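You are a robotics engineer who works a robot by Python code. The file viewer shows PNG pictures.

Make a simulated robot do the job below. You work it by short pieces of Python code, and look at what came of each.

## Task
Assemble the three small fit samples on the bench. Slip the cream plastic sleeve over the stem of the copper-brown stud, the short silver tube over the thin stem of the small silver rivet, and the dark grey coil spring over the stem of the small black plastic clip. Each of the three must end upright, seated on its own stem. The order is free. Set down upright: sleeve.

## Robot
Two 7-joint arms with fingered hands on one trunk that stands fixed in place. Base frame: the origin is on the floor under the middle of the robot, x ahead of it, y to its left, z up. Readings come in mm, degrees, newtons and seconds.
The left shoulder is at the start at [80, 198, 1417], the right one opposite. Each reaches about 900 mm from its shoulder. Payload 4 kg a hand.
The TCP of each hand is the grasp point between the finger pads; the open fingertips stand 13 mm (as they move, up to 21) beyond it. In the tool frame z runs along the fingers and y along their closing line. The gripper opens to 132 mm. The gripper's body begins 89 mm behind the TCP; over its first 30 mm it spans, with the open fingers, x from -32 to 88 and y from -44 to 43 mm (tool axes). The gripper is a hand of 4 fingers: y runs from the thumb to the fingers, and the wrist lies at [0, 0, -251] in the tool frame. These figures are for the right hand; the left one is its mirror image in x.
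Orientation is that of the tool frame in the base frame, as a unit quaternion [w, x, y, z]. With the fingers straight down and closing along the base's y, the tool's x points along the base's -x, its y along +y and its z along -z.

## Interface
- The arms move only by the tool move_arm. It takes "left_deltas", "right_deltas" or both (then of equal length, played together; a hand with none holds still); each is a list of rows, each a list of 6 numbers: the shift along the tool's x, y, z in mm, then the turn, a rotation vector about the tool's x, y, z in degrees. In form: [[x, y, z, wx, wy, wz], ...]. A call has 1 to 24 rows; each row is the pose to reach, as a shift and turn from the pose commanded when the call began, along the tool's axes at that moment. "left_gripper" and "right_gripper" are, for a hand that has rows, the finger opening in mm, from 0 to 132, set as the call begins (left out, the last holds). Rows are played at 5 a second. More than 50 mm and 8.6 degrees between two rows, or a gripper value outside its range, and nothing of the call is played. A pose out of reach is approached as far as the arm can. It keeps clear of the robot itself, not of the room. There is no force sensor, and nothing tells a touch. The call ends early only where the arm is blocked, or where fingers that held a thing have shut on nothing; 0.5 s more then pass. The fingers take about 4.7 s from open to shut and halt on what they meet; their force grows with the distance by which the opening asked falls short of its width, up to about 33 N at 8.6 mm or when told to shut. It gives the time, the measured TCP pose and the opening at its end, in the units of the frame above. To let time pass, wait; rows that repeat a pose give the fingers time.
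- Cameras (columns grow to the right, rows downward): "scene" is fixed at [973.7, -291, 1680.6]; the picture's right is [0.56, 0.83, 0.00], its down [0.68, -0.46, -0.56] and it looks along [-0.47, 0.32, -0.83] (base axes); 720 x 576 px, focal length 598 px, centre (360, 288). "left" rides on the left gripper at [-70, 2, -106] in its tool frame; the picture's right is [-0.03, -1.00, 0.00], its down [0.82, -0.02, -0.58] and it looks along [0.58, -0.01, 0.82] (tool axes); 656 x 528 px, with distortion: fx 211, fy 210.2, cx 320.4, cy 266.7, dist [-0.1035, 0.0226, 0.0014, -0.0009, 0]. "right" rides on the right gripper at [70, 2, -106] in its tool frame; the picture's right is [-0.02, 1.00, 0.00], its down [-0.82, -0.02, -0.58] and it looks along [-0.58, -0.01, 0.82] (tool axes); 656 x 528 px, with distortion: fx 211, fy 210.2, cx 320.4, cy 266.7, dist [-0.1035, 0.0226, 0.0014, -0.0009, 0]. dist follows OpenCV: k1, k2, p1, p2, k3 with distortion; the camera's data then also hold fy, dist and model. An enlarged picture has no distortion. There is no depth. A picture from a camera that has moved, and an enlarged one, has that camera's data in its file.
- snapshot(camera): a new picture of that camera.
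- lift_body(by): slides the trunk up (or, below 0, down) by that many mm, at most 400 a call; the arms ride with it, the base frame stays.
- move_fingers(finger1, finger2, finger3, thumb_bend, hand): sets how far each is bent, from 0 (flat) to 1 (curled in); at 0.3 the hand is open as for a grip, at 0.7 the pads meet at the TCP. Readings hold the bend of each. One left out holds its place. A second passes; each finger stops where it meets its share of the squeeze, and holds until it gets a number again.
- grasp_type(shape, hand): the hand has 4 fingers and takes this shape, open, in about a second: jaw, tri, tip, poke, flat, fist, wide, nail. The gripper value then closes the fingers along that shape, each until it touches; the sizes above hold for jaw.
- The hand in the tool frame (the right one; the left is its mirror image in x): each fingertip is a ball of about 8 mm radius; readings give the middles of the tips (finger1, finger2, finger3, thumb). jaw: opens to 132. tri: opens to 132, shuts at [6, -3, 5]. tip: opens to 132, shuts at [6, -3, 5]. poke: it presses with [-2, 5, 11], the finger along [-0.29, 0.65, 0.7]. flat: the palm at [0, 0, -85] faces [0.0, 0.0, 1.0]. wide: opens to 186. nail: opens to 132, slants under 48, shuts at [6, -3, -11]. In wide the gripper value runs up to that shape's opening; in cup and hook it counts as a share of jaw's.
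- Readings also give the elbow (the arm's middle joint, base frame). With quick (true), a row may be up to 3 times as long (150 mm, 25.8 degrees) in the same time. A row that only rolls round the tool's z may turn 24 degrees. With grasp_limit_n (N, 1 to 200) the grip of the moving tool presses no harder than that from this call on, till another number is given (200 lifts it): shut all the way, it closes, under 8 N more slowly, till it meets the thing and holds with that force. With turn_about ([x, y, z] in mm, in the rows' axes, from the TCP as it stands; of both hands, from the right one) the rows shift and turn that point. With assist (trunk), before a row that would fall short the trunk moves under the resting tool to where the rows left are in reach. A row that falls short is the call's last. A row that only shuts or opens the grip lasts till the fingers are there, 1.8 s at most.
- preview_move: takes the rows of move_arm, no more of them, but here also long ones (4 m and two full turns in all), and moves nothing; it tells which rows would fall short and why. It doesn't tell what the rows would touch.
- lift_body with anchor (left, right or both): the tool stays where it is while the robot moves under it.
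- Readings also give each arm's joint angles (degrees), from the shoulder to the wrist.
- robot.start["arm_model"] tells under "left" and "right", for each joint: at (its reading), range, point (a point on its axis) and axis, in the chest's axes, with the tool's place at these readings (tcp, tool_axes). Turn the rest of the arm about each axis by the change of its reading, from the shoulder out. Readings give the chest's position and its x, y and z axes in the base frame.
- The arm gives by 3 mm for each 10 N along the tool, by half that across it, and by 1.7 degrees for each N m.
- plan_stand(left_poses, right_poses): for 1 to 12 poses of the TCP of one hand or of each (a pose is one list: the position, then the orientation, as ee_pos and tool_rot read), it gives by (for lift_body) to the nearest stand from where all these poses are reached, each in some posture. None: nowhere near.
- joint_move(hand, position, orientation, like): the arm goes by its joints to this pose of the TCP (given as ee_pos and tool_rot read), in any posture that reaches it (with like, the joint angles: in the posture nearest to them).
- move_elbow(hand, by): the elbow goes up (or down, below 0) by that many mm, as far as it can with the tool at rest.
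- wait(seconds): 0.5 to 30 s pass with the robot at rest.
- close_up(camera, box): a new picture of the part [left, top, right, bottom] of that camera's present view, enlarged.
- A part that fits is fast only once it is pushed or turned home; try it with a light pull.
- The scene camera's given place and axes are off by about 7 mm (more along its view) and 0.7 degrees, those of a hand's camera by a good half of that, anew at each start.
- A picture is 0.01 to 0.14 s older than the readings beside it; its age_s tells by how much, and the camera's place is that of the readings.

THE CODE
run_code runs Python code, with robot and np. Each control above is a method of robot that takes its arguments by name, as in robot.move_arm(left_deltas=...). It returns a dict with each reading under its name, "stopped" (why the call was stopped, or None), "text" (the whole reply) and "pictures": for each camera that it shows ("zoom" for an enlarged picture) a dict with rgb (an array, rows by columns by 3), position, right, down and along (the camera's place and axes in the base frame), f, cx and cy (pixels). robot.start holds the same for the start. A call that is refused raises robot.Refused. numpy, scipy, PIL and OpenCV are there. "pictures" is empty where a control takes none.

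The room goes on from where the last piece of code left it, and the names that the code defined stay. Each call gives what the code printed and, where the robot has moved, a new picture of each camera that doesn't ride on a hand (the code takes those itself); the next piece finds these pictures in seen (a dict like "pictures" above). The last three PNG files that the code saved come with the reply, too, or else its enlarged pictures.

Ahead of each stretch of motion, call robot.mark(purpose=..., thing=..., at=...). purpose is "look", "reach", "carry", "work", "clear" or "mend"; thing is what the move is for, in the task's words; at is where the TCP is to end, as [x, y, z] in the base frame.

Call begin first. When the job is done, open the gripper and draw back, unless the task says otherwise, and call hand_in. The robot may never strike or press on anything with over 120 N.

Request:
begin()

```text
The code runs in /workdir/runs/start0.
time: 0.0
left_ee_pos: [349.7, 168.0, 1072.7]
left_tool_rot: [0.0, 0.0, 1.0, 0.0]
left_gripper_width: 131.7
left_shape: jaw
left_bend: [0.3, 0.3, 0.3, 0.3]
left_fingertips: [[-17.5, 74.3, 5.0], [17.6, 74.3, 5.3], [18.2, -73.9, 5.1], [-18.4, -74.6, 4.6]]
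left_joint angles: [-6.2, -58.9, 94.7, 81.8, 107.4, 162.1, -156.4]
left_elbow: [62.9, 200.7, 1213.2]
right_ee_pos: [335.9, -194.6, 1072.8]
right_tool_rot: [-0.001, 0.0, 1.0, -0.001]
right_gripper_width: 132.0
right_shape: jaw
right_bend: [0.3, 0.3, 0.3, 0.3]
right_fingertips: [[18.2, 74.5, 4.9], [-17.8, 73.8, 4.3], [-17.3, -74.1, 5.7], [18.2, -74.2, 5.4]]
right_joint angles: [-0.6, -62.1, 93.1, 87.1, 105.7, 163.9, 16.3]
right_elbow: [50.4, -198.5, 1211.9]
trunk travel left (down, up): [-826.0, 14.0]
chest position: [1.0, -0.7, 1417.2]
chest axes: [[1.0, 0.0, -0.0007], [0.0, 1.0, 0.0], [0.0007, 0.0, 1.0]]
at 0 s; pictures: scene
```

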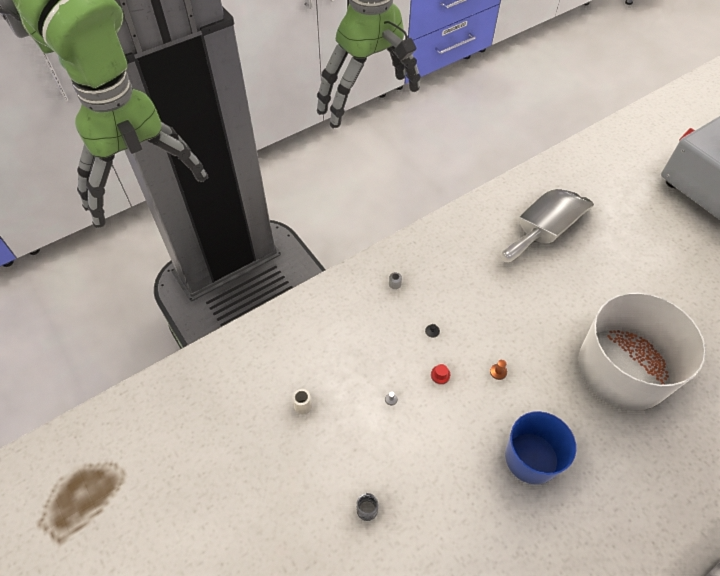

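```python
import cv2, json
from PIL import Image
print(robot.start.keys())
print(robot.start['arm_model'])
p=robot.start['pictures']['scene']
print({k:v for k,v in p.items() if k!='rgb'})
z=robot.close_up(camera='scene',box=[270,255,570,535])
print(z['text'])
print({k:(v if k!='rgb' else v.shape) for k,v in z['pictures']['zoom'].items()})
Image.fromarray(z['pictures']['zoom']['rgb']).save('z0.png')
L=robot.snapshot(camera='left');R=robot.snapshot(camera='right')
Image.fromarray(L['pictures']['left']['rgb']).save('l0.png')
Image.fromarray(R['pictures']['right']['rgb']).save('r0.png')
print({k:v for k,v in L['pictures']['left'].items() if k!='rgb'})
print({k:v for k,v in R['pictures']['right'].items() if k!='rgb'})
```

```text
dict_keys(['stopped', 'text', 'time', 'left_ee_pos', 'left_tool_rot', 'left_gripper_width', 'left_shape', 'left_bend', 'left_fingertips', 'left_joint angles', 'left_elbow', 'right_ee_pos', 'right_tool_rot', 'right_gripper_width', 'right_shape', 'right_bend', 'right_fingertips', 'right_joint angles', 'right_elbow', 'trunk travel left (down, up)', 'chest position', 'chest axes', 'pictures', 'arm_model'])
{'left': {'at': [-6.16, -58.91, 94.7, 81.83, 107.43, 162.15, -156.4], 'range': [[-107.0, 107.0], [-66.0, 124.0], [-26.0, 95.0], [2.0, 147.0], [-164.0, 164.0], [-164.0, 164.0], [-172.0, 172.0]], 'point': [[79.0, 197.6, 100.2], [79.1, 197.6, 0.2], [-63.9, 213.0, -86.6], [62.9, 199.3, -201.7], [165.5, 188.3, -188.3], [348.2, 168.5, -92.0], [348.3, 168.5, -162.0]], 'axis': [[-0.0007, 0.0, 1.0], [-0.1074, -0.9942, 0.0], [-0.1074, -0.9942, 0.0], [-0.1074, -0.9942, 0.0], [-0.8806, 0.0951, -0.4642], [-0.7939, 0.3466, 0.4995], [-0.0008, 0.0001, 1.0]], 'slides': [False, False, False, False, False, False, False], 'tcp': [348.4, 168.5, -343.3], 'tool_axes': [[-1.0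, 0.0, -0.0007], [0.0, 1.0, -0.0001], [0.0008, -0.0001, -1.0]]}, 'right': {'at': [-0.59, -62.09, 93.05, 87.1, 105.73, 163.86, 16.32], 'range': [[-107.0, 107.0], [-66.0, 124.0], [-26.0, 95.0], [2.0, 147.0], [-164.0, 164.0], [-164.0, 164.0], [-172.0, 172.0]], 'point': [[79.0, -197.5, 100.2], [79.1, -197.5, 0.2], [-69.3, -199.0, -78.5], [48.1, -197.8, -203.9], [151.2, -196.7, -189.7], [334.2, -194.8, -91.9], [334.3, -194.9, -161.9]], 'axis': [[0.0007, 0.0, -1.0], [0.0103, -0.9999, 0.0], [0.0103, -0.9999, 0.0], [0.0103, -0.9999, 0.0], [0.882, 0.0091, 0.4711], [0.8314, 0.2434, -0.4996], [0.0011, -0.0014, -1.0]], 'slides': [False, False, False, False, False, False, False], 'tcp': [334.5, -195.2, -343.3], 'tool_axes': [[-1.0, -0.0008, -0.0011], [-0.0008, 1.0, -0.0014], [0.0011, -0.0014, -1.0]]}}
{'position': array([ 973.7, -291. , 1680.6]), 'right': array([0.561 , 0.8278, 0.    ]), 'down': array([ 0.6839, -0.4635, -0.5634]), 'along': array([-0.4664,  0.3161, -0.8262]), 'f': 598.2, 'cx': 360.0, 'cy': 288.0, 'age_s': 0.058}
2.06 times; it has an f, cx and cy of its own
{'position': array([ 973.7, -291. , 1680.6]), 'right': array([0.561 , 0.8278, 0.    ]), 'down': array([ 0.6839, -0.4635, -0.5634]), 'along': array([-0.4664,  0.3161, -0.8262]), 'f': 1230.6, 'cx': 236.6, 'cy': 67.9, 'age_s': 0.058, 'rgb': (576, 720, 3)}
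{'position': array([ 417.7,  169.9, 1179.6]), 'right': array([ 2.490e-02, -9.997e-01,  2.000e-04]), 'down': array([-0.8155, -0.0202,  0.5784]), 'along': array([-0.5782, -0.0145, -0.8158]), 'f': 211.0, 'cx': 320.4, 'cy': 266.7, 'fy': 210.2, 'dist': array([-0.1035,  0.0226,  0.0014, -0.0009,  0.    ]), 'model': 'radial', 'age_s': 0.038}
{'position': array([ 266.7, -193.1, 1180.6]), 'right': array([ 0.0254,  0.9997, -0.002 ]), 'down': array([ 0.8156, -0.0196,  0.5784]), 'along': array([ 0.5781, -0.0164, -0.8158]), 'f': 211.0, 'cx': 320.4, 'cy': 266.7, 'fy': 210.2, 'dist': array([-0.1035,  0.0226,  0.0014, -0.0009,  0.    ]), 'model': 'radial', 'age_s': 0.02}
at 0 s; pictures: z0.png, l0.png, r0.png
```

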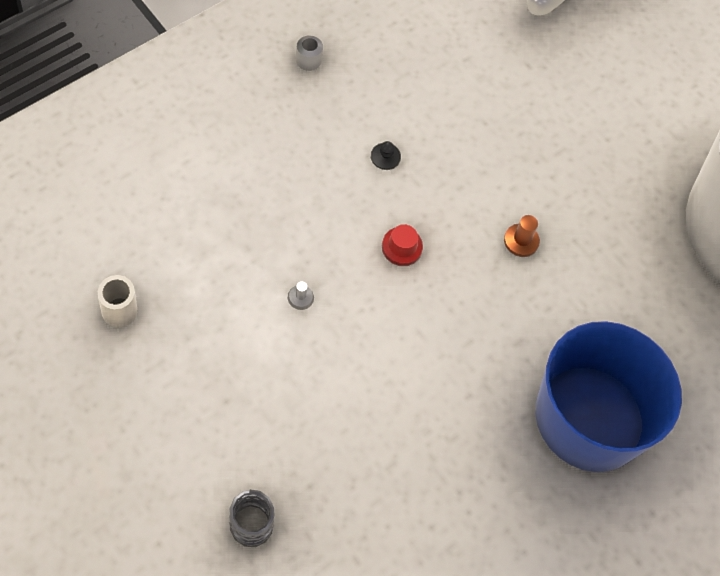

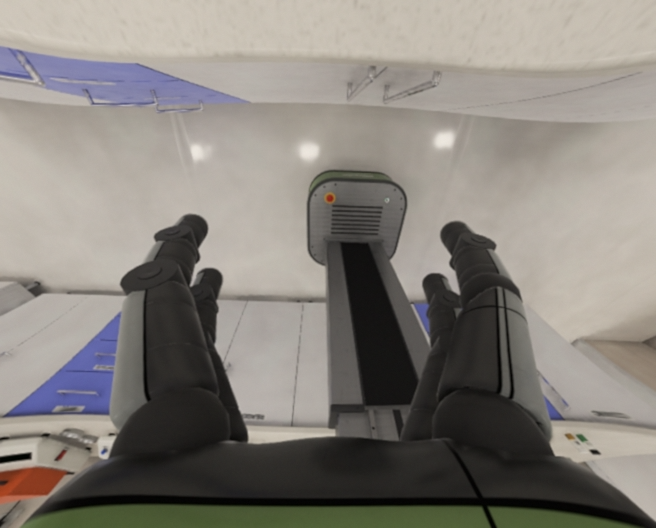

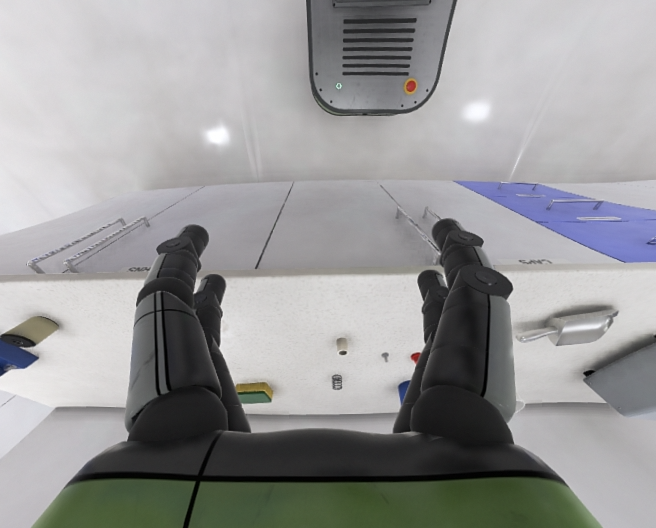

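```python
px={'sleeve':(302,400),'rivet':(391,398),'spring':(367,507),'tube':(395,280),'clip':(432,330),'red':(440,374),'stud':(499,369)}
Z={}
def zoom(cam,c,w,h=None):
    W,H=(720,576) if cam=='scene' else (656,528)
    if h is None: h=w*H/W
    r=robot.close_up(camera=cam,box=[int(round(c[0]-w/2)),int(round(c[1]-h/2)),int(round(c[0]+w/2)),int(round(c[1]+h/2))])
    return r['pictures']['zoom']
tiles=[]
for k,c in px.items():
    Z[k]=zoom('scene',c,60)
    print(k,Z[k]['f'],Z[k]['cx'],Z[k]['cy'],Z[k]['rgb'].shape)
def mont(ims,n):
    ims=list(ims)
    while len(ims)%n: ims.append(np.zeros_like(ims[0]))
    return np.vstack([np.hstack(ims[i:i+n]) for i in range(0,len(ims),n)])
Image.fromarray(mont([Z[k]['rgb'] for k in ['sleeve','stud']],2)).save('a.png')
Image.fromarray(mont([Z[k]['rgb'] for k in ['tube','rivet']],2)).save('b.png')
Image.fromarray(mont([Z[k]['rgb'] for k in ['spring','clip']],2)).save('c.png')
```

```text
sleeve 7178.7 1056.0 -1056.0 (576, 720, 3)
rivet 7178.7 -12.0 -1032.0 (576, 720, 3)
spring 7178.7 276.0 -2340.0 (576, 720, 3)
tube 7178.7 -60.0 384.0 (576, 720, 3)
clip 7178.7 -504.0 -216.0 (576, 720, 3)
red 7178.7 -600.0 -744.0 (576, 720, 3)
stud 7178.7 -1308.0 -684.0 (576, 720, 3)
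at 0 s; pictures: a.png, b.png, c.png
```

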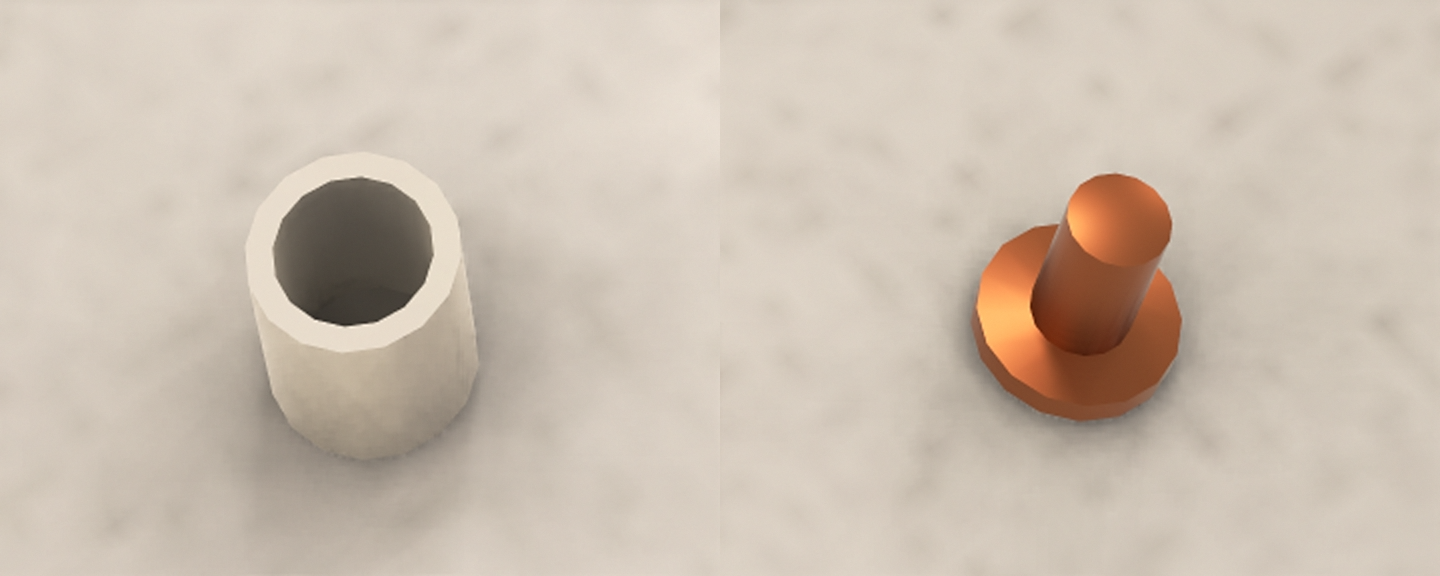

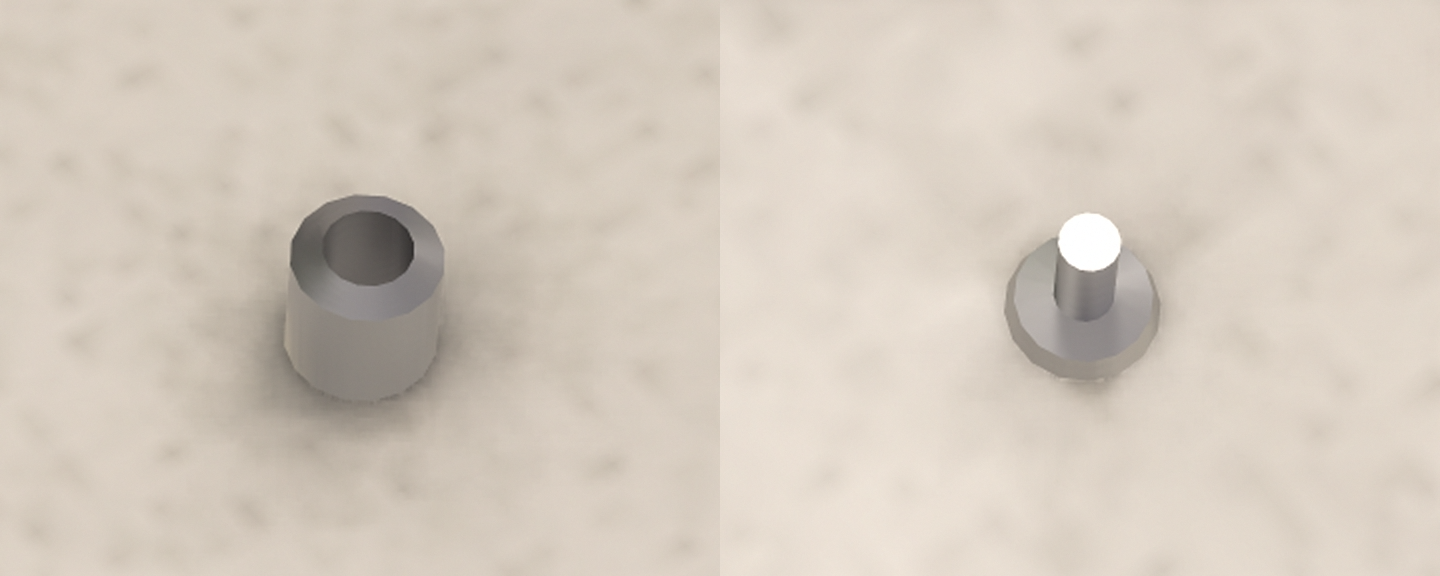

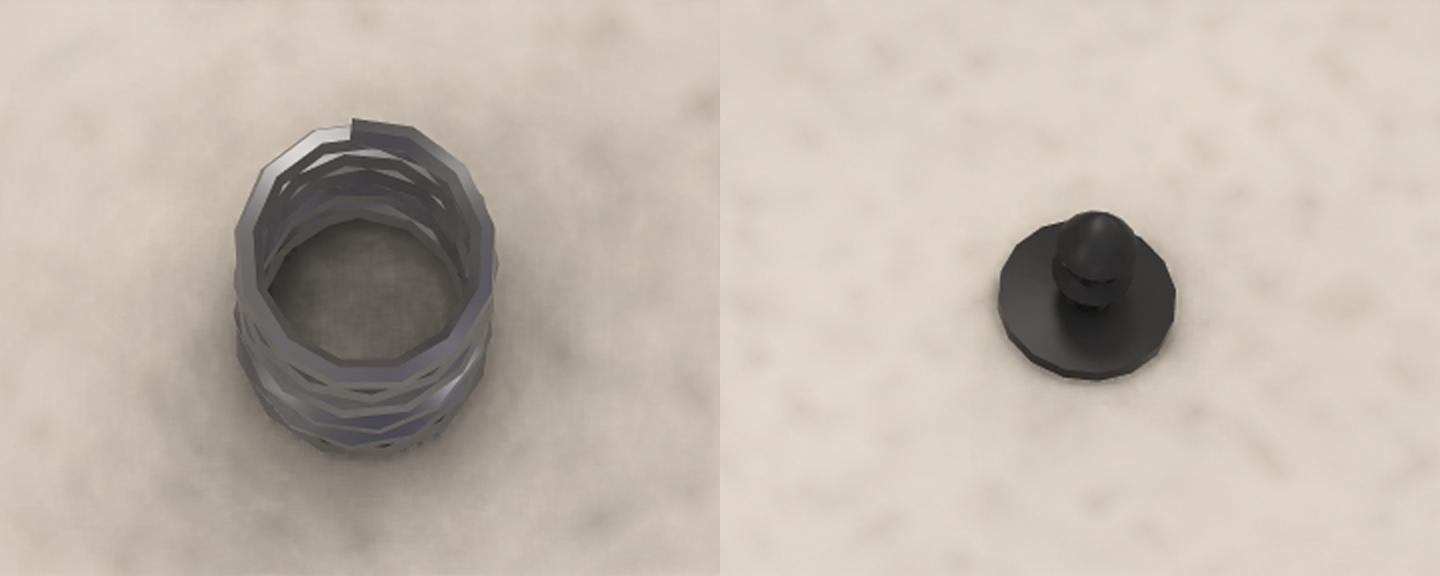

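```python
ZR={}
ZR['a']=zoom('right',(372,362),110)
ZR['sleeve']=zoom('right',(341,364),66)
ZR['rivet']=zoom('right',(398,357),54)
for k,v in ZR.items():
    print(k,{a:b for a,b in v.items() if a!='rgb'},v['rgb'].shape)
Image.fromarray(ZR['a']['rgb']).save('a.png')
Image.fromarray(ZR['sleeve']['rgb']).save('b.png')
Image.fromarray(ZR['rivet']['rgb']).save('c.png')
```

```text
a {'position': array([ 266.7, -193.1, 1180.6]), 'right': array([ 0.0254,  0.9997, -0.002 ]), 'down': array([ 0.8156, -0.0196,  0.5784]), 'along': array([ 0.5781, -0.0164, -0.8158]), 'f': 1136.8, 'cx': 28.9, 'cy': -278.7, 'age_s': 0.02} (527, 656, 3)
sleeve {'position': array([ 266.7, -193.1, 1180.6]), 'right': array([ 0.0254,  0.9997, -0.002 ]), 'down': array([ 0.8156, -0.0196,  0.5784]), 'along': array([ 0.5781, -0.0164, -0.8158]), 'f': 1898.2, 'cx': 133.6, 'cy': -641.4, 'age_s': 0.02} (527, 656, 3)
rivet {'position': array([ 266.7, -193.1, 1180.6]), 'right': array([ 0.0254,  0.9997, -0.002 ]), 'down': array([ 0.8156, -0.0196,  0.5784]), 'along': array([ 0.5781, -0.0164, -0.8158]), 'f': 2263.8, 'cx': -541.4, 'cy': -747.7, 'age_s': 0.02} (527, 656, 3)
at 0 s; pictures: a.png, b.png, c.png
```

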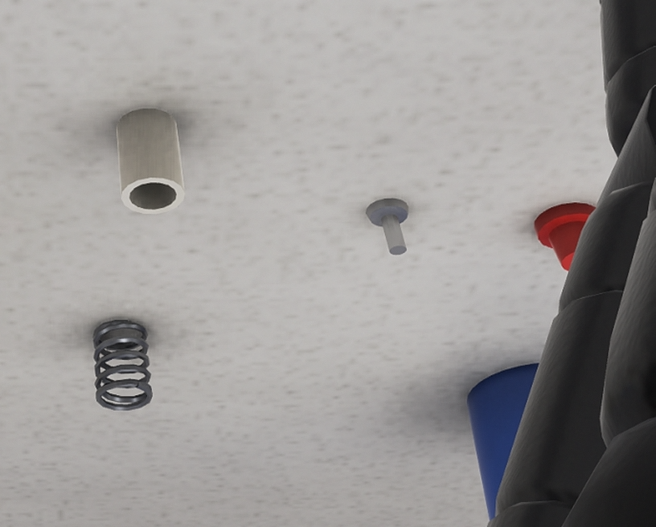

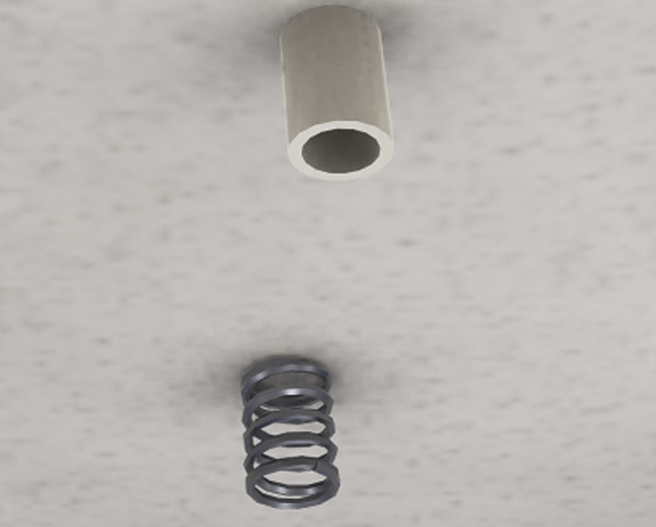

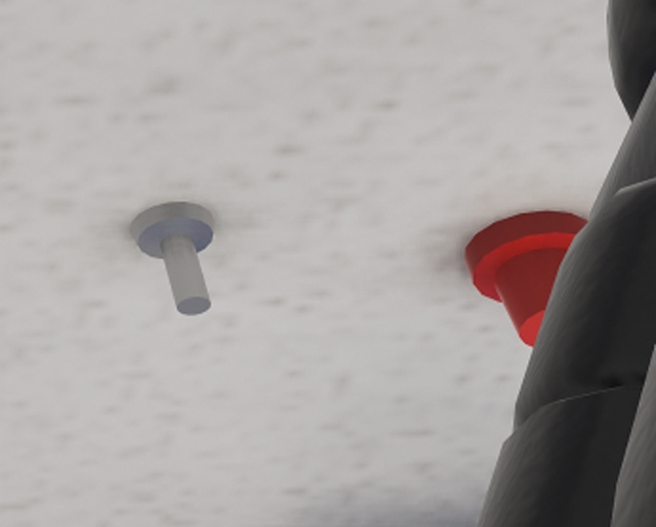

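```python
from scipy.spatial.transform import Rotation as Rot
from scipy.optimize import least_squares
np.set_printoptions(precision=2,suppress=True,linewidth=160)
def ray(p,u,v):
    d=p['along']+p['right']*(u-p['cx'])/p['f']+p['down']*(v-p['cy'])/p.get('fy',p['f'])
    return np.array(p['position'],float),d/np.linalg.norm(d)
def proj(p,X):
    X=np.atleast_2d(X)-p['position']
    x=X@p['right']/(X@p['along']);y=X@p['down']/(X@p['along'])
    if 'dist' in p:
        k1,k2,p1,p2,k3=p['dist'];r2=x*x+y*y;s=1+k1*r2+k2*r2*r2
        x,y=x*s+2*p1*x*y+p2*(r2+2*x*x),y*s+p1*(r2+2*y*y)+2*p2*x*y
    return np.stack([p['cx']+p['f']*x,p['cy']+p.get('fy',p['f'])*y],-1)
def tri(rs):
    A=np.zeros((3,3));b=np.zeros(3)
    for o,d in rs:
        M=np.eye(3)-np.outer(d,d);A+=M;b+=M@o
    X=np.linalg.solve(A,b)
    return X,[np.linalg.norm(np.cross(X-o,d)) for o,d in rs]
def onz(p,u,v,z):
    o,d=ray(p,u,v);return o+d*(z-o[2])/d[2]
print('sleeve top',tri([ray(Z['sleeve'],353,251),ray(ZR['sleeve'],341,151)]))
print('rivet top',tri([ray(Z['rivet'],370,241),ray(ZR['rivet'],194,306)]))
print('rivet flange top',tri([ray(Z['rivet'],364,295),ray(ZR['rivet'],175.5,238)]))
print('spring top',tri([ray(Z['spring'],365,252),ray(ZR['sleeve'],293,484)]))
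```

```text
sleeve top (array([ 655.61, -163.8 ,  937.02]), [np.float64(6.510999966838703), np.float64(6.510999966838616)])
rivet top (array([715.41, -59.02, 925.11]), [np.float64(5.042563203212314), np.float64(5.042563203212307)])
rivet flange top (array([715.43, -59.02, 910.18]), [np.float64(5.078460006057058), np.float64(5.078460006057054)])
spring top (array([ 819.48, -169.79,  933.88]), [np.float64(5.823297030640516), np.float64(5.823297030640588)])
at 0 s; pictures: none, as the robot has not moved
```

```python
S0=robot.start
def Rq(q): return Rot.from_quat([q[1],q[2],q[3],q[0]])
def qR(R):
    q=R.as_quat();return [float(q[3]),float(q[0]),float(q[1]),float(q[2])]
print(S0['right_ee_pos'],S0['right_tool_rot'])
for k,c in px.items(): print(k,onz(p,c[0],c[1],915))
ims=[];ZT={}
for h in ['right','left']:
    T=Rq(S0[h+'_tool_rot']).apply(S0[h+'_fingertips'])+S0[h+'_ee_pos']
    uv=proj(p,T);print(h,uv)
    zz=zoom('scene',uv.mean(0),160);ZT[h]=zz
    im=zz['rgb'].copy()
    for t,w in zip(T,proj(zz,T)):
        cv2.circle(im,(int(w[0]),int(w[1])),int(8*zz['f']/((t-zz['position'])@zz['along'])),(255,0,0),1)
    ims.append(im)
Image.fromarray(mont(ims,2)).save('a.png')
pr=R['pictures']['right']
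T=Rq(S0['right_tool_rot']).apply(S0['right_fingertips'])+S0['right_ee_pos']
zz=zoom('right',(320,266),330)
im=zz['rgb'].copy()
for t,w in zip(T,proj(zz,T)):
    cv2.circle(im,(int(w[0]),int(w[1])),int(8*zz['f']/((t-zz['position'])@zz['along'])),(255,0,0),1)
Image.fromarray(im).save('b.png')
```

```text
[335.9, -194.6, 1072.8] [-0.001, 0.0, 1.0, -0.001]
sleeve [ 650.96 -168.51  915.  ]
rivet [717.15 -65.58 915.  ]
spring [ 818.38 -175.25  915.  ]
tube [559.67  55.7  915.  ]
clip [663.43  47.86 915.  ]
red [726.39  12.95 915.  ]
stud [767.18  87.09 915.  ]
right [[203.55 161.91]
 [214.16 176.69]
 [114.49 221.63]
 [104.75 205.1 ]]
left [[423.22  90.23]
 [410.05  78.97]
 [333.25 112.4 ]
 [345.84 125.46]]
at 0 s; pictures: a.png, b.png
```

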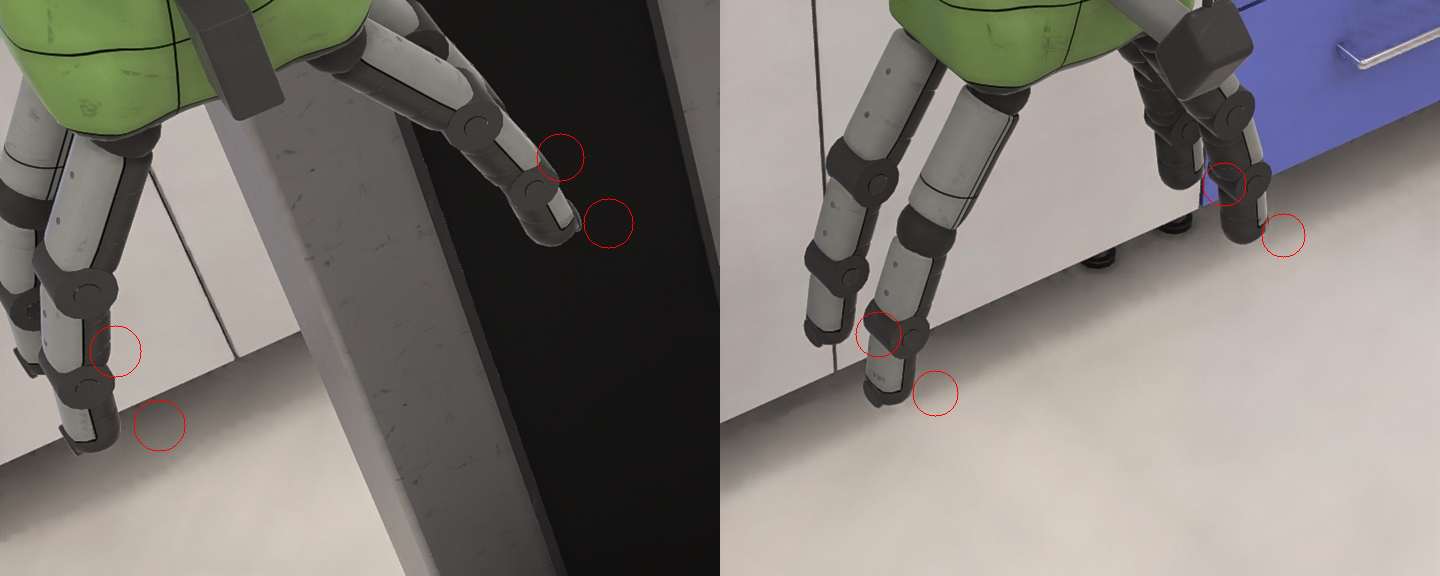

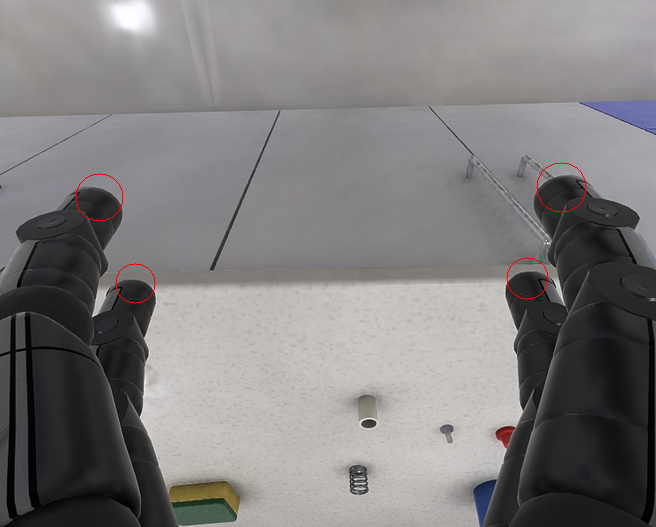

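```python
def grid(im,step=50):
    im=im.copy()
    for x in range(0,im.shape[1],step):
        for y in range(0,im.shape[0],step):
            cv2.circle(im,(x,y),1,(255,255,0),-1)
        cv2.putText(im,str(x),(x+2,12),0,0.4,(255,0,0),1)
    for y in range(step,im.shape[0],step): cv2.putText(im,str(y),(2,y+4),0,0.4,(255,0,0),1)
    return im
def gam(im,g=0.6): return (255*(im/255.)**g).astype(np.uint8)
FT={}
for i,c in enumerate([(448,234),(430,282),(213,286),(193,240)]):
    FT['r',i]=zoom('right',c,60)
Image.fromarray(mont([grid(gam(FT['r',i]['rgb'])) for i in range(4)],2)).save('a.png')
FT['s',0]=zoom('scene',(200,172),50);FT['s',1]=zoom('scene',(95,210),50)
FT['s',2]=zoom('scene',(408,80),50);FT['s',3]=zoom('scene',(329,114),50)
Image.fromarray(mont([grid(gam(FT['s',i]['rgb'])) for i in range(4)],2)).save('b.png')
for i,c in enumerate([(192,229),(208,280),(435,286),(456,236)]):
    FT['l',i]=zoom('left',c,60)
Image.fromarray(mont([grid(gam(FT['l',i]['rgb'])) for i in range(4)],2)).save('c.png')
```

```text
at 0 s; pictures: a.png, b.png, c.png
```

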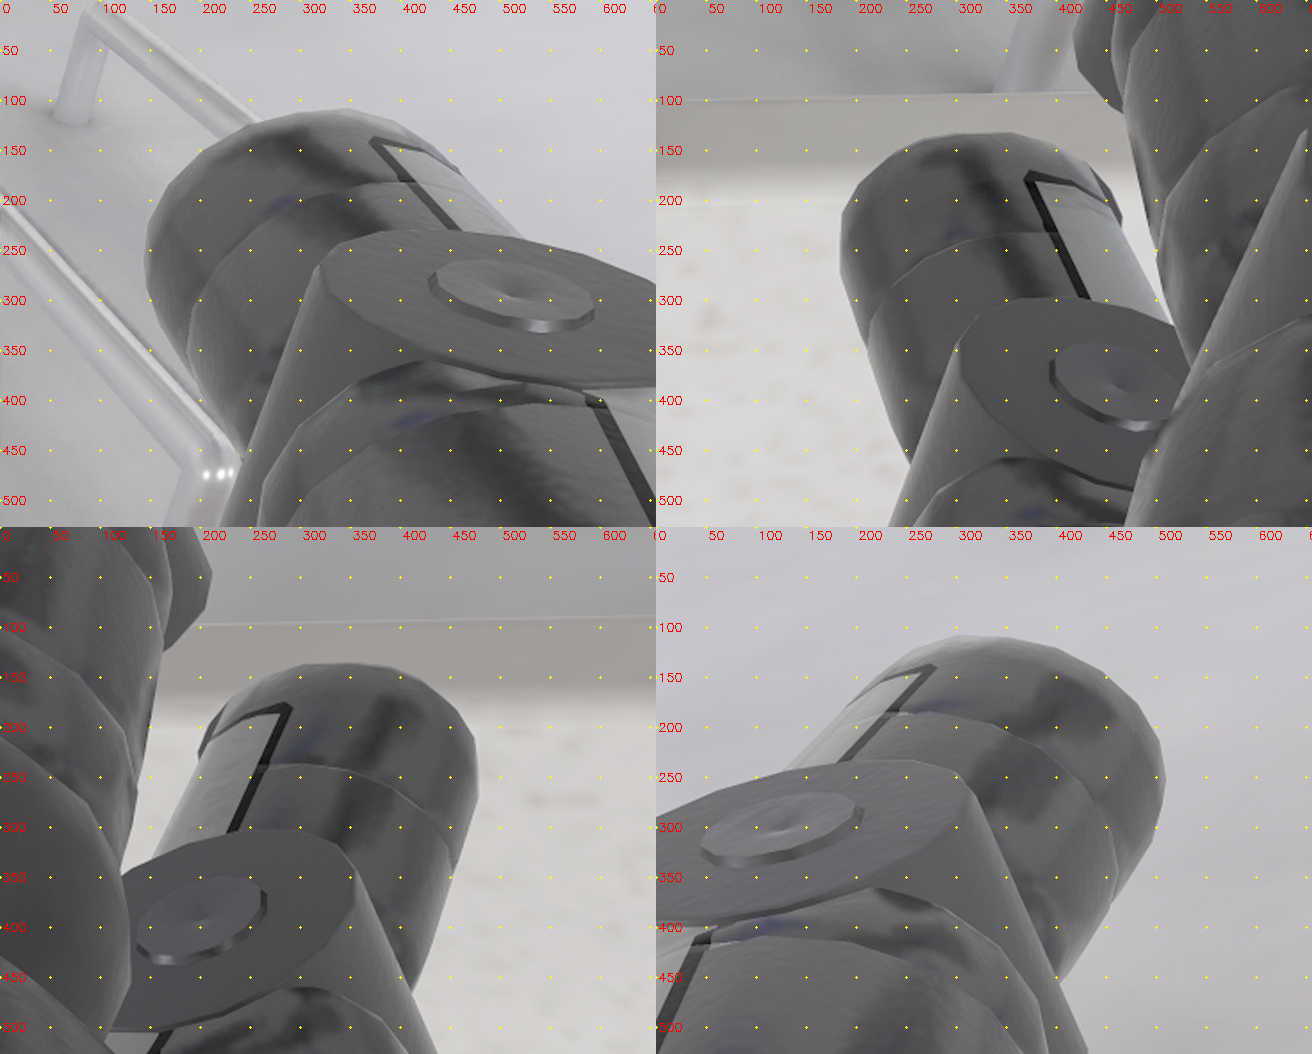

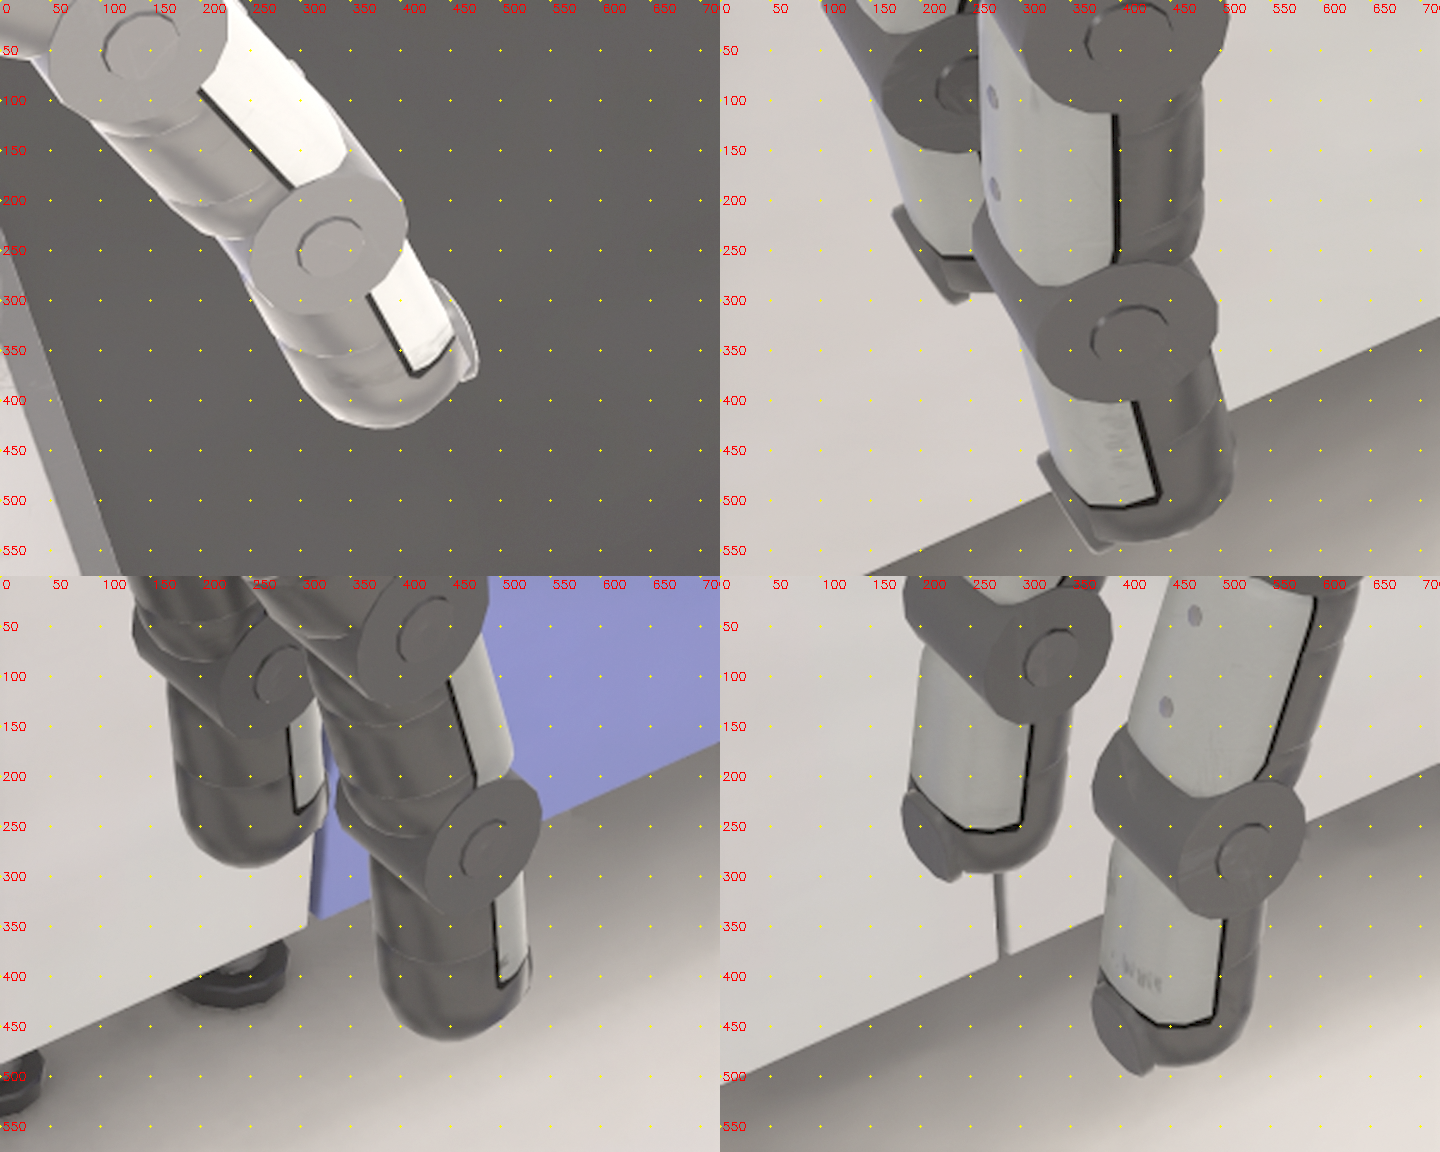

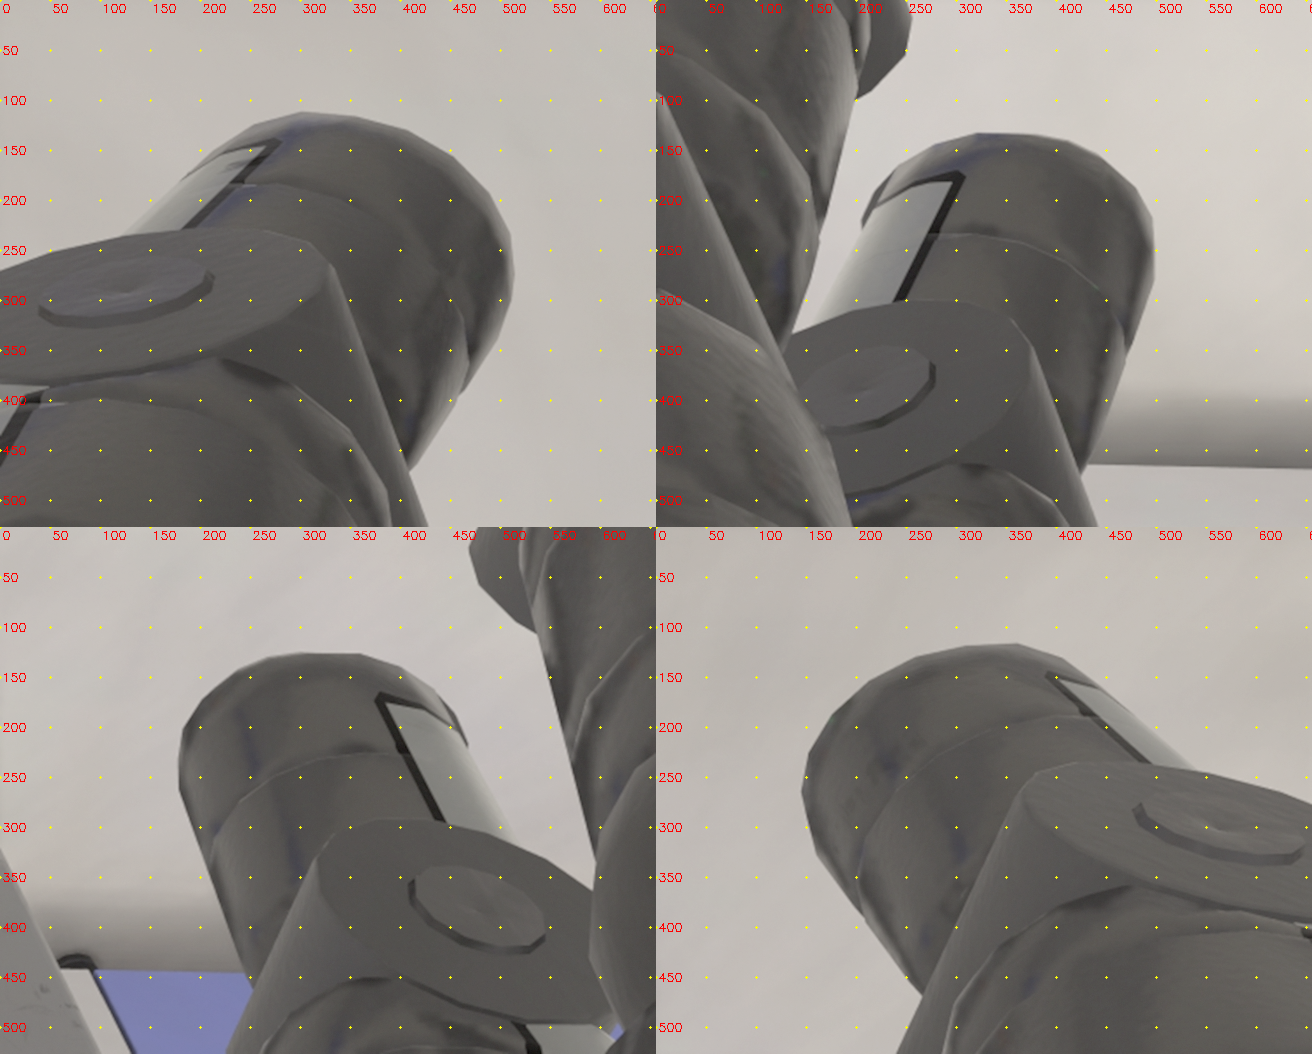

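```python
def tag(p,cam): p['cam']=cam;return p
for k in Z: tag(Z[k],'scene')
for k in ZR: tag(ZR[k],'right')
for k in FT: tag(FT[k],{'r':'right','s':'scene','l':'left'}[k[0]])
tag(p,'scene');P0=p
_zoom=zoom
def zoom(cam,c,w,h=None): return tag(_zoom(cam,c,w,h),cam)
CAL={'scene':np.zeros(6),'right':np.zeros(6),'left':np.zeros(6)}
def cor(p,cal=None):
    c=(cal or CAL)[p['cam']]
    M=np.stack([p['right'],p['down'],p['along']],1)
    U,_,Vt=np.linalg.svd(M);M=U@Vt
    q=dict(p);q['position']=p['position']+M@c[:3]
    M2=M@Rot.from_rotvec(np.radians(c[3:])).as_matrix()
    q['right'],q['down'],q['along']=M2.T
    return q
nomR=np.array([[18,74,5],[-18,74,5],[-18,-74,5],[18,-74,5.]]);nomL=nomR*[-1,1,1]
TR=Rq(S0['right_tool_rot']).apply(nomR)+S0['right_ee_pos'];TL=Rq(S0['left_tool_rot']).apply(nomL)+S0['left_ee_pos']
KN=[(FT['r',0],(322,272),TR[0],.8),(FT['r',1],(326,265),TR[1],.8),(FT['r',2],(337,270),TR[2],.8),(FT['r',3],(333,272),TR[3],.8),
(FT['l',0],(336,275),TL[0],.8),(FT['l',1],(352,268),TL[1],.8),(FT['l',2],(322,260),TL[2],.8),(FT['l',3],(328,280),TL[3],.8),
(FT['s',0],(375,345),TR[1],1),(FT['s',1],(425,462),TR[2],1),(FT['s',2],(252,220),TL[1],1),(FT['s',2],(455,392),TL[0],1),(FT['s',3],(265,225),TL[2],1),(FT['s',3],(455,415),TL[3],1)]
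OB={'sleeve_top':[(Z['sleeve'],(353,251)),(ZR['sleeve'],(341,151))],
'rivet_top':[(Z['rivet'],(370,241)),(ZR['rivet'],(194,306))],
'spring_top':[(Z['spring'],(365,252)),(ZR['sleeve'],(293,484))]}
def rres(p,uv,X):
    o,d=ray(p,*uv);v=X-o
    e=v-d*(v@d);return np.array([e@p['right'],e@p['down'],e@p['along']])
def BA(verbose=True):
    global CAL,PTS
    names=list(OB);X0=[tri([ray(cor(p),*uv) for p,uv in OB[n]])[0] for n in names]
    def un(x): return {'scene':x[:6],'right':x[6:12],'left':x[12:18]},x[18:].reshape(-1,3)
    def f(x):
        cal,X=un(x);r=[cal['scene']/[7,7,10,.7,.7,.7],cal['right']/[4,4,5,.4,.4,.4],cal['left']/[4,4,5,.4,.4,.4]]
        for p,uv,T,s in KN: r.append(rres(cor(p,cal),uv,T)/s)
        for n,Xn in zip(names,X):
            for p,uv in OB[n]: r.append(rres(cor(p,cal),uv,Xn)/.5)
        return np.concatenate(r)
    s=least_squares(f,np.r_[CAL['scene'],CAL['right'],CAL['left'],np.ravel(X0)])
    CAL,X=un(s.x);PTS=dict(zip(names,X))
    sd=np.sqrt(np.diag(np.linalg.inv(s.jac.T@s.jac)))
    if verbose:
        print(CAL,'cost',s.cost);print(sd[:18])
        for i,n in enumerate(names): print(n,X[i],sd[18+3*i:21+3*i],[round(float(np.linalg.norm(rres(cor(p),uv,X[i]))),2) for p,uv in OB[n]])
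        print([round(float(np.linalg.norm(rres(cor(p),uv,T))),2) for p,uv,T,_ in KN])
BA()
def hgt(p,uv,xy):
    o,d=ray(cor(p),*uv);t=((np.array(xy[:2])-o[:2])@d[:2])/(d[:2]@d[:2]);return o+t*d
print('rivet flange',hgt(Z['rivet'],(364,295),PTS['rivet_top']),hgt(Z['rivet'],(363,309),PTS['rivet_top']))
print('sleeve bottom',hgt(Z['sleeve'],(373,363),PTS['sleeve_top']))
```

```text
{'scene': array([ 6.94, -1.83, 14.08, -0.12,  0.43,  0.35]), 'right': array([ 0.04, -6.18,  3.66, -0.  ,  0.13,  0.06]), 'left': array([-2.27, -4.96,  7.27,  0.11, -0.06, -0.19])} cost 7.235946034396789
[4.97 5.13 2.78 0.32 0.31 0.17 0.94 0.91 0.76 0.36 0.25 0.22 1.19 0.92 0.75 0.38 0.38 0.24]
sleeve_top [ 657.02 -156.12  928.95] [1.45 1.15 2.22] [0.07, 0.07]
rivet_top [718.19 -51.17 917.05] [1.45 1.56 2.62] [0.19, 0.19]
spring_top [ 819.91 -162.94  926.86] [1.82 1.62 3.27] [0.09, 0.09]
[0.42, 0.29, 0.39, 0.49, 0.3, 0.14, 0.36, 0.33, 0.66, 0.45, 0.09, 0.74, 0.53, 0.18]
rivet flange [718.27 -51.07 902.47] [718.31 -51.02 898.54]
sleeve bottom [ 656.94 -156.32  897.73]
at 0 s; pictures: none, as the robot has not moved
```

```python
ZB=898
POS={'sleeve':PTS['sleeve_top'][:2],'rivet':PTS['rivet_top'][:2],'spring':PTS['spring_top'][:2]}
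POS['tube']=onz(cor(Z['tube']),361,338,ZB)[:2]
POS['stud']=onz(cor(Z['stud']),355,329,ZB)[:2]
POS['clip']=onz(cor(Z['clip']),366,303,ZB)[:2]
POS['red']=onz(cor(P0),440,376,ZB)[:2]
print(POS)
print('tube top',hgt(Z['tube'],(368,248),POS['tube']),hgt(Z['tube'],(367,257),POS['tube']))
print('stud top',hgt(Z['stud'],(399,220),POS['stud']),hgt(Z['stud'],(359,315),POS['stud']),hgt(Z['stud'],(362,309),POS['stud']))
print('clip top',hgt(Z['clip'],(381,222),POS['clip']),hgt(Z['clip'],(367,295),POS['clip']))
print('cup',onz(cor(P0),532,456,ZB),'top',hgt(P0,(543,442),onz(cor(P0),532,456,ZB)))
print('bowl',onz(cor(P0),630,362,ZB),'top',hgt(P0,(649,339),onz(cor(P0),630,362,ZB)))
def ori(yaw,tilt,roll=0):
    # yaw: heading of the lean, tilt: fingers lean forward, roll: about tool z
    return Rot.from_euler('z',yaw,degrees=True)*Rot.from_euler('y',180-tilt,degrees=True)*Rot.from_euler('z',roll,degrees=True)
for k in ['sleeve','stud','tube','rivet','spring','clip']:
    for h in ['right','left']:
        out=[]
        for t in [0,10,20,30,40]:
            sy=-198 if h=='right' else 198
            yaw=np.degrees(np.arctan2(POS[k][1]-sy,POS[k][0]-80))
            r=robot.plan_stand(**{h+'_poses':[[*map(float,POS[k]),920]+qR(ori(yaw,t))]})
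            out.append((t,r.get('by')))
        print(k,h,round(yaw),out)
print(r)
```

```text
{'sleeve': array([ 657.02, -156.12]), 'rivet': array([718.19, -51.17]), 'spring': array([ 819.91, -162.94]), 'tube': array([564.97,  69.24]), 'stud': array([771.28,  99.79]), 'clip': array([664.89,  64.44]), 'red': array([728.28,  27.51])}
tube top [564.87  69.14 918.33] [564.86  69.12 916.32]
stud top [770.95  99.62 925.94] [771.08  99.68 901.51] [771.12  99.7  903.14]
clip top [664.74  64.32 917.56] [664.83  64.39 899.94]
cup [886.67  54.19 898.  ] top [887.37  54.37 951.96]
bowl [866.43 267.01 898.  ] top [866.59 267.04 965.68]
sleeve right 4 [(0, -200.0), (10, -200.0), (20, -100.0), (30, -100.0), (40, 0.0)]
sleeve left -32 [(0, None), (10, None), (20, -200.0), (30, -200.0), (40, -300.0)]
stud right 23 [(0, None), (10, None), (20, None), (30, None), (40, -300.0)]
stud left -8 [(0, None), (10, None), (20, -300.0), (30, -200.0), (40, -300.0)]
tube right 29 [(0, -200.0), (10, -200.0), (20, -100.0), (30, 0.0), (40, 0.0)]
tube left -15 [(0, -100.0), (10, 0.0), (20, 0.0), (30, 0.0), (40, 0.0)]
rivet right 13 [(0, None), (10, -200.0), (20, -200.0), (30, -300.0), (40, -200.0)]
rivet left -21 [(0, None), (10, None), (20, -200.0), (30, -200.0), (40, -300.0)]
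spring right 3 [(0, None), (10, None), (20, None), (30, None), (40, -300.0)]
spring left -26 [(0, None), (10, None), (20, None), (30, None), (40, None)]
clip right 24 [(0, None), (10, -200.0), (20, -200.0), (30, -200.0), (40, -100.0)]
clip left -13 [(0, -200.0), (10, -200.0), (20, -200.0), (30, -100.0), (40, -100.0)]
{'stopped': None, 'text': 'by: -100.0', 'by': -100.0, 'pictures': {}}
at 0 s; pictures: scene
```

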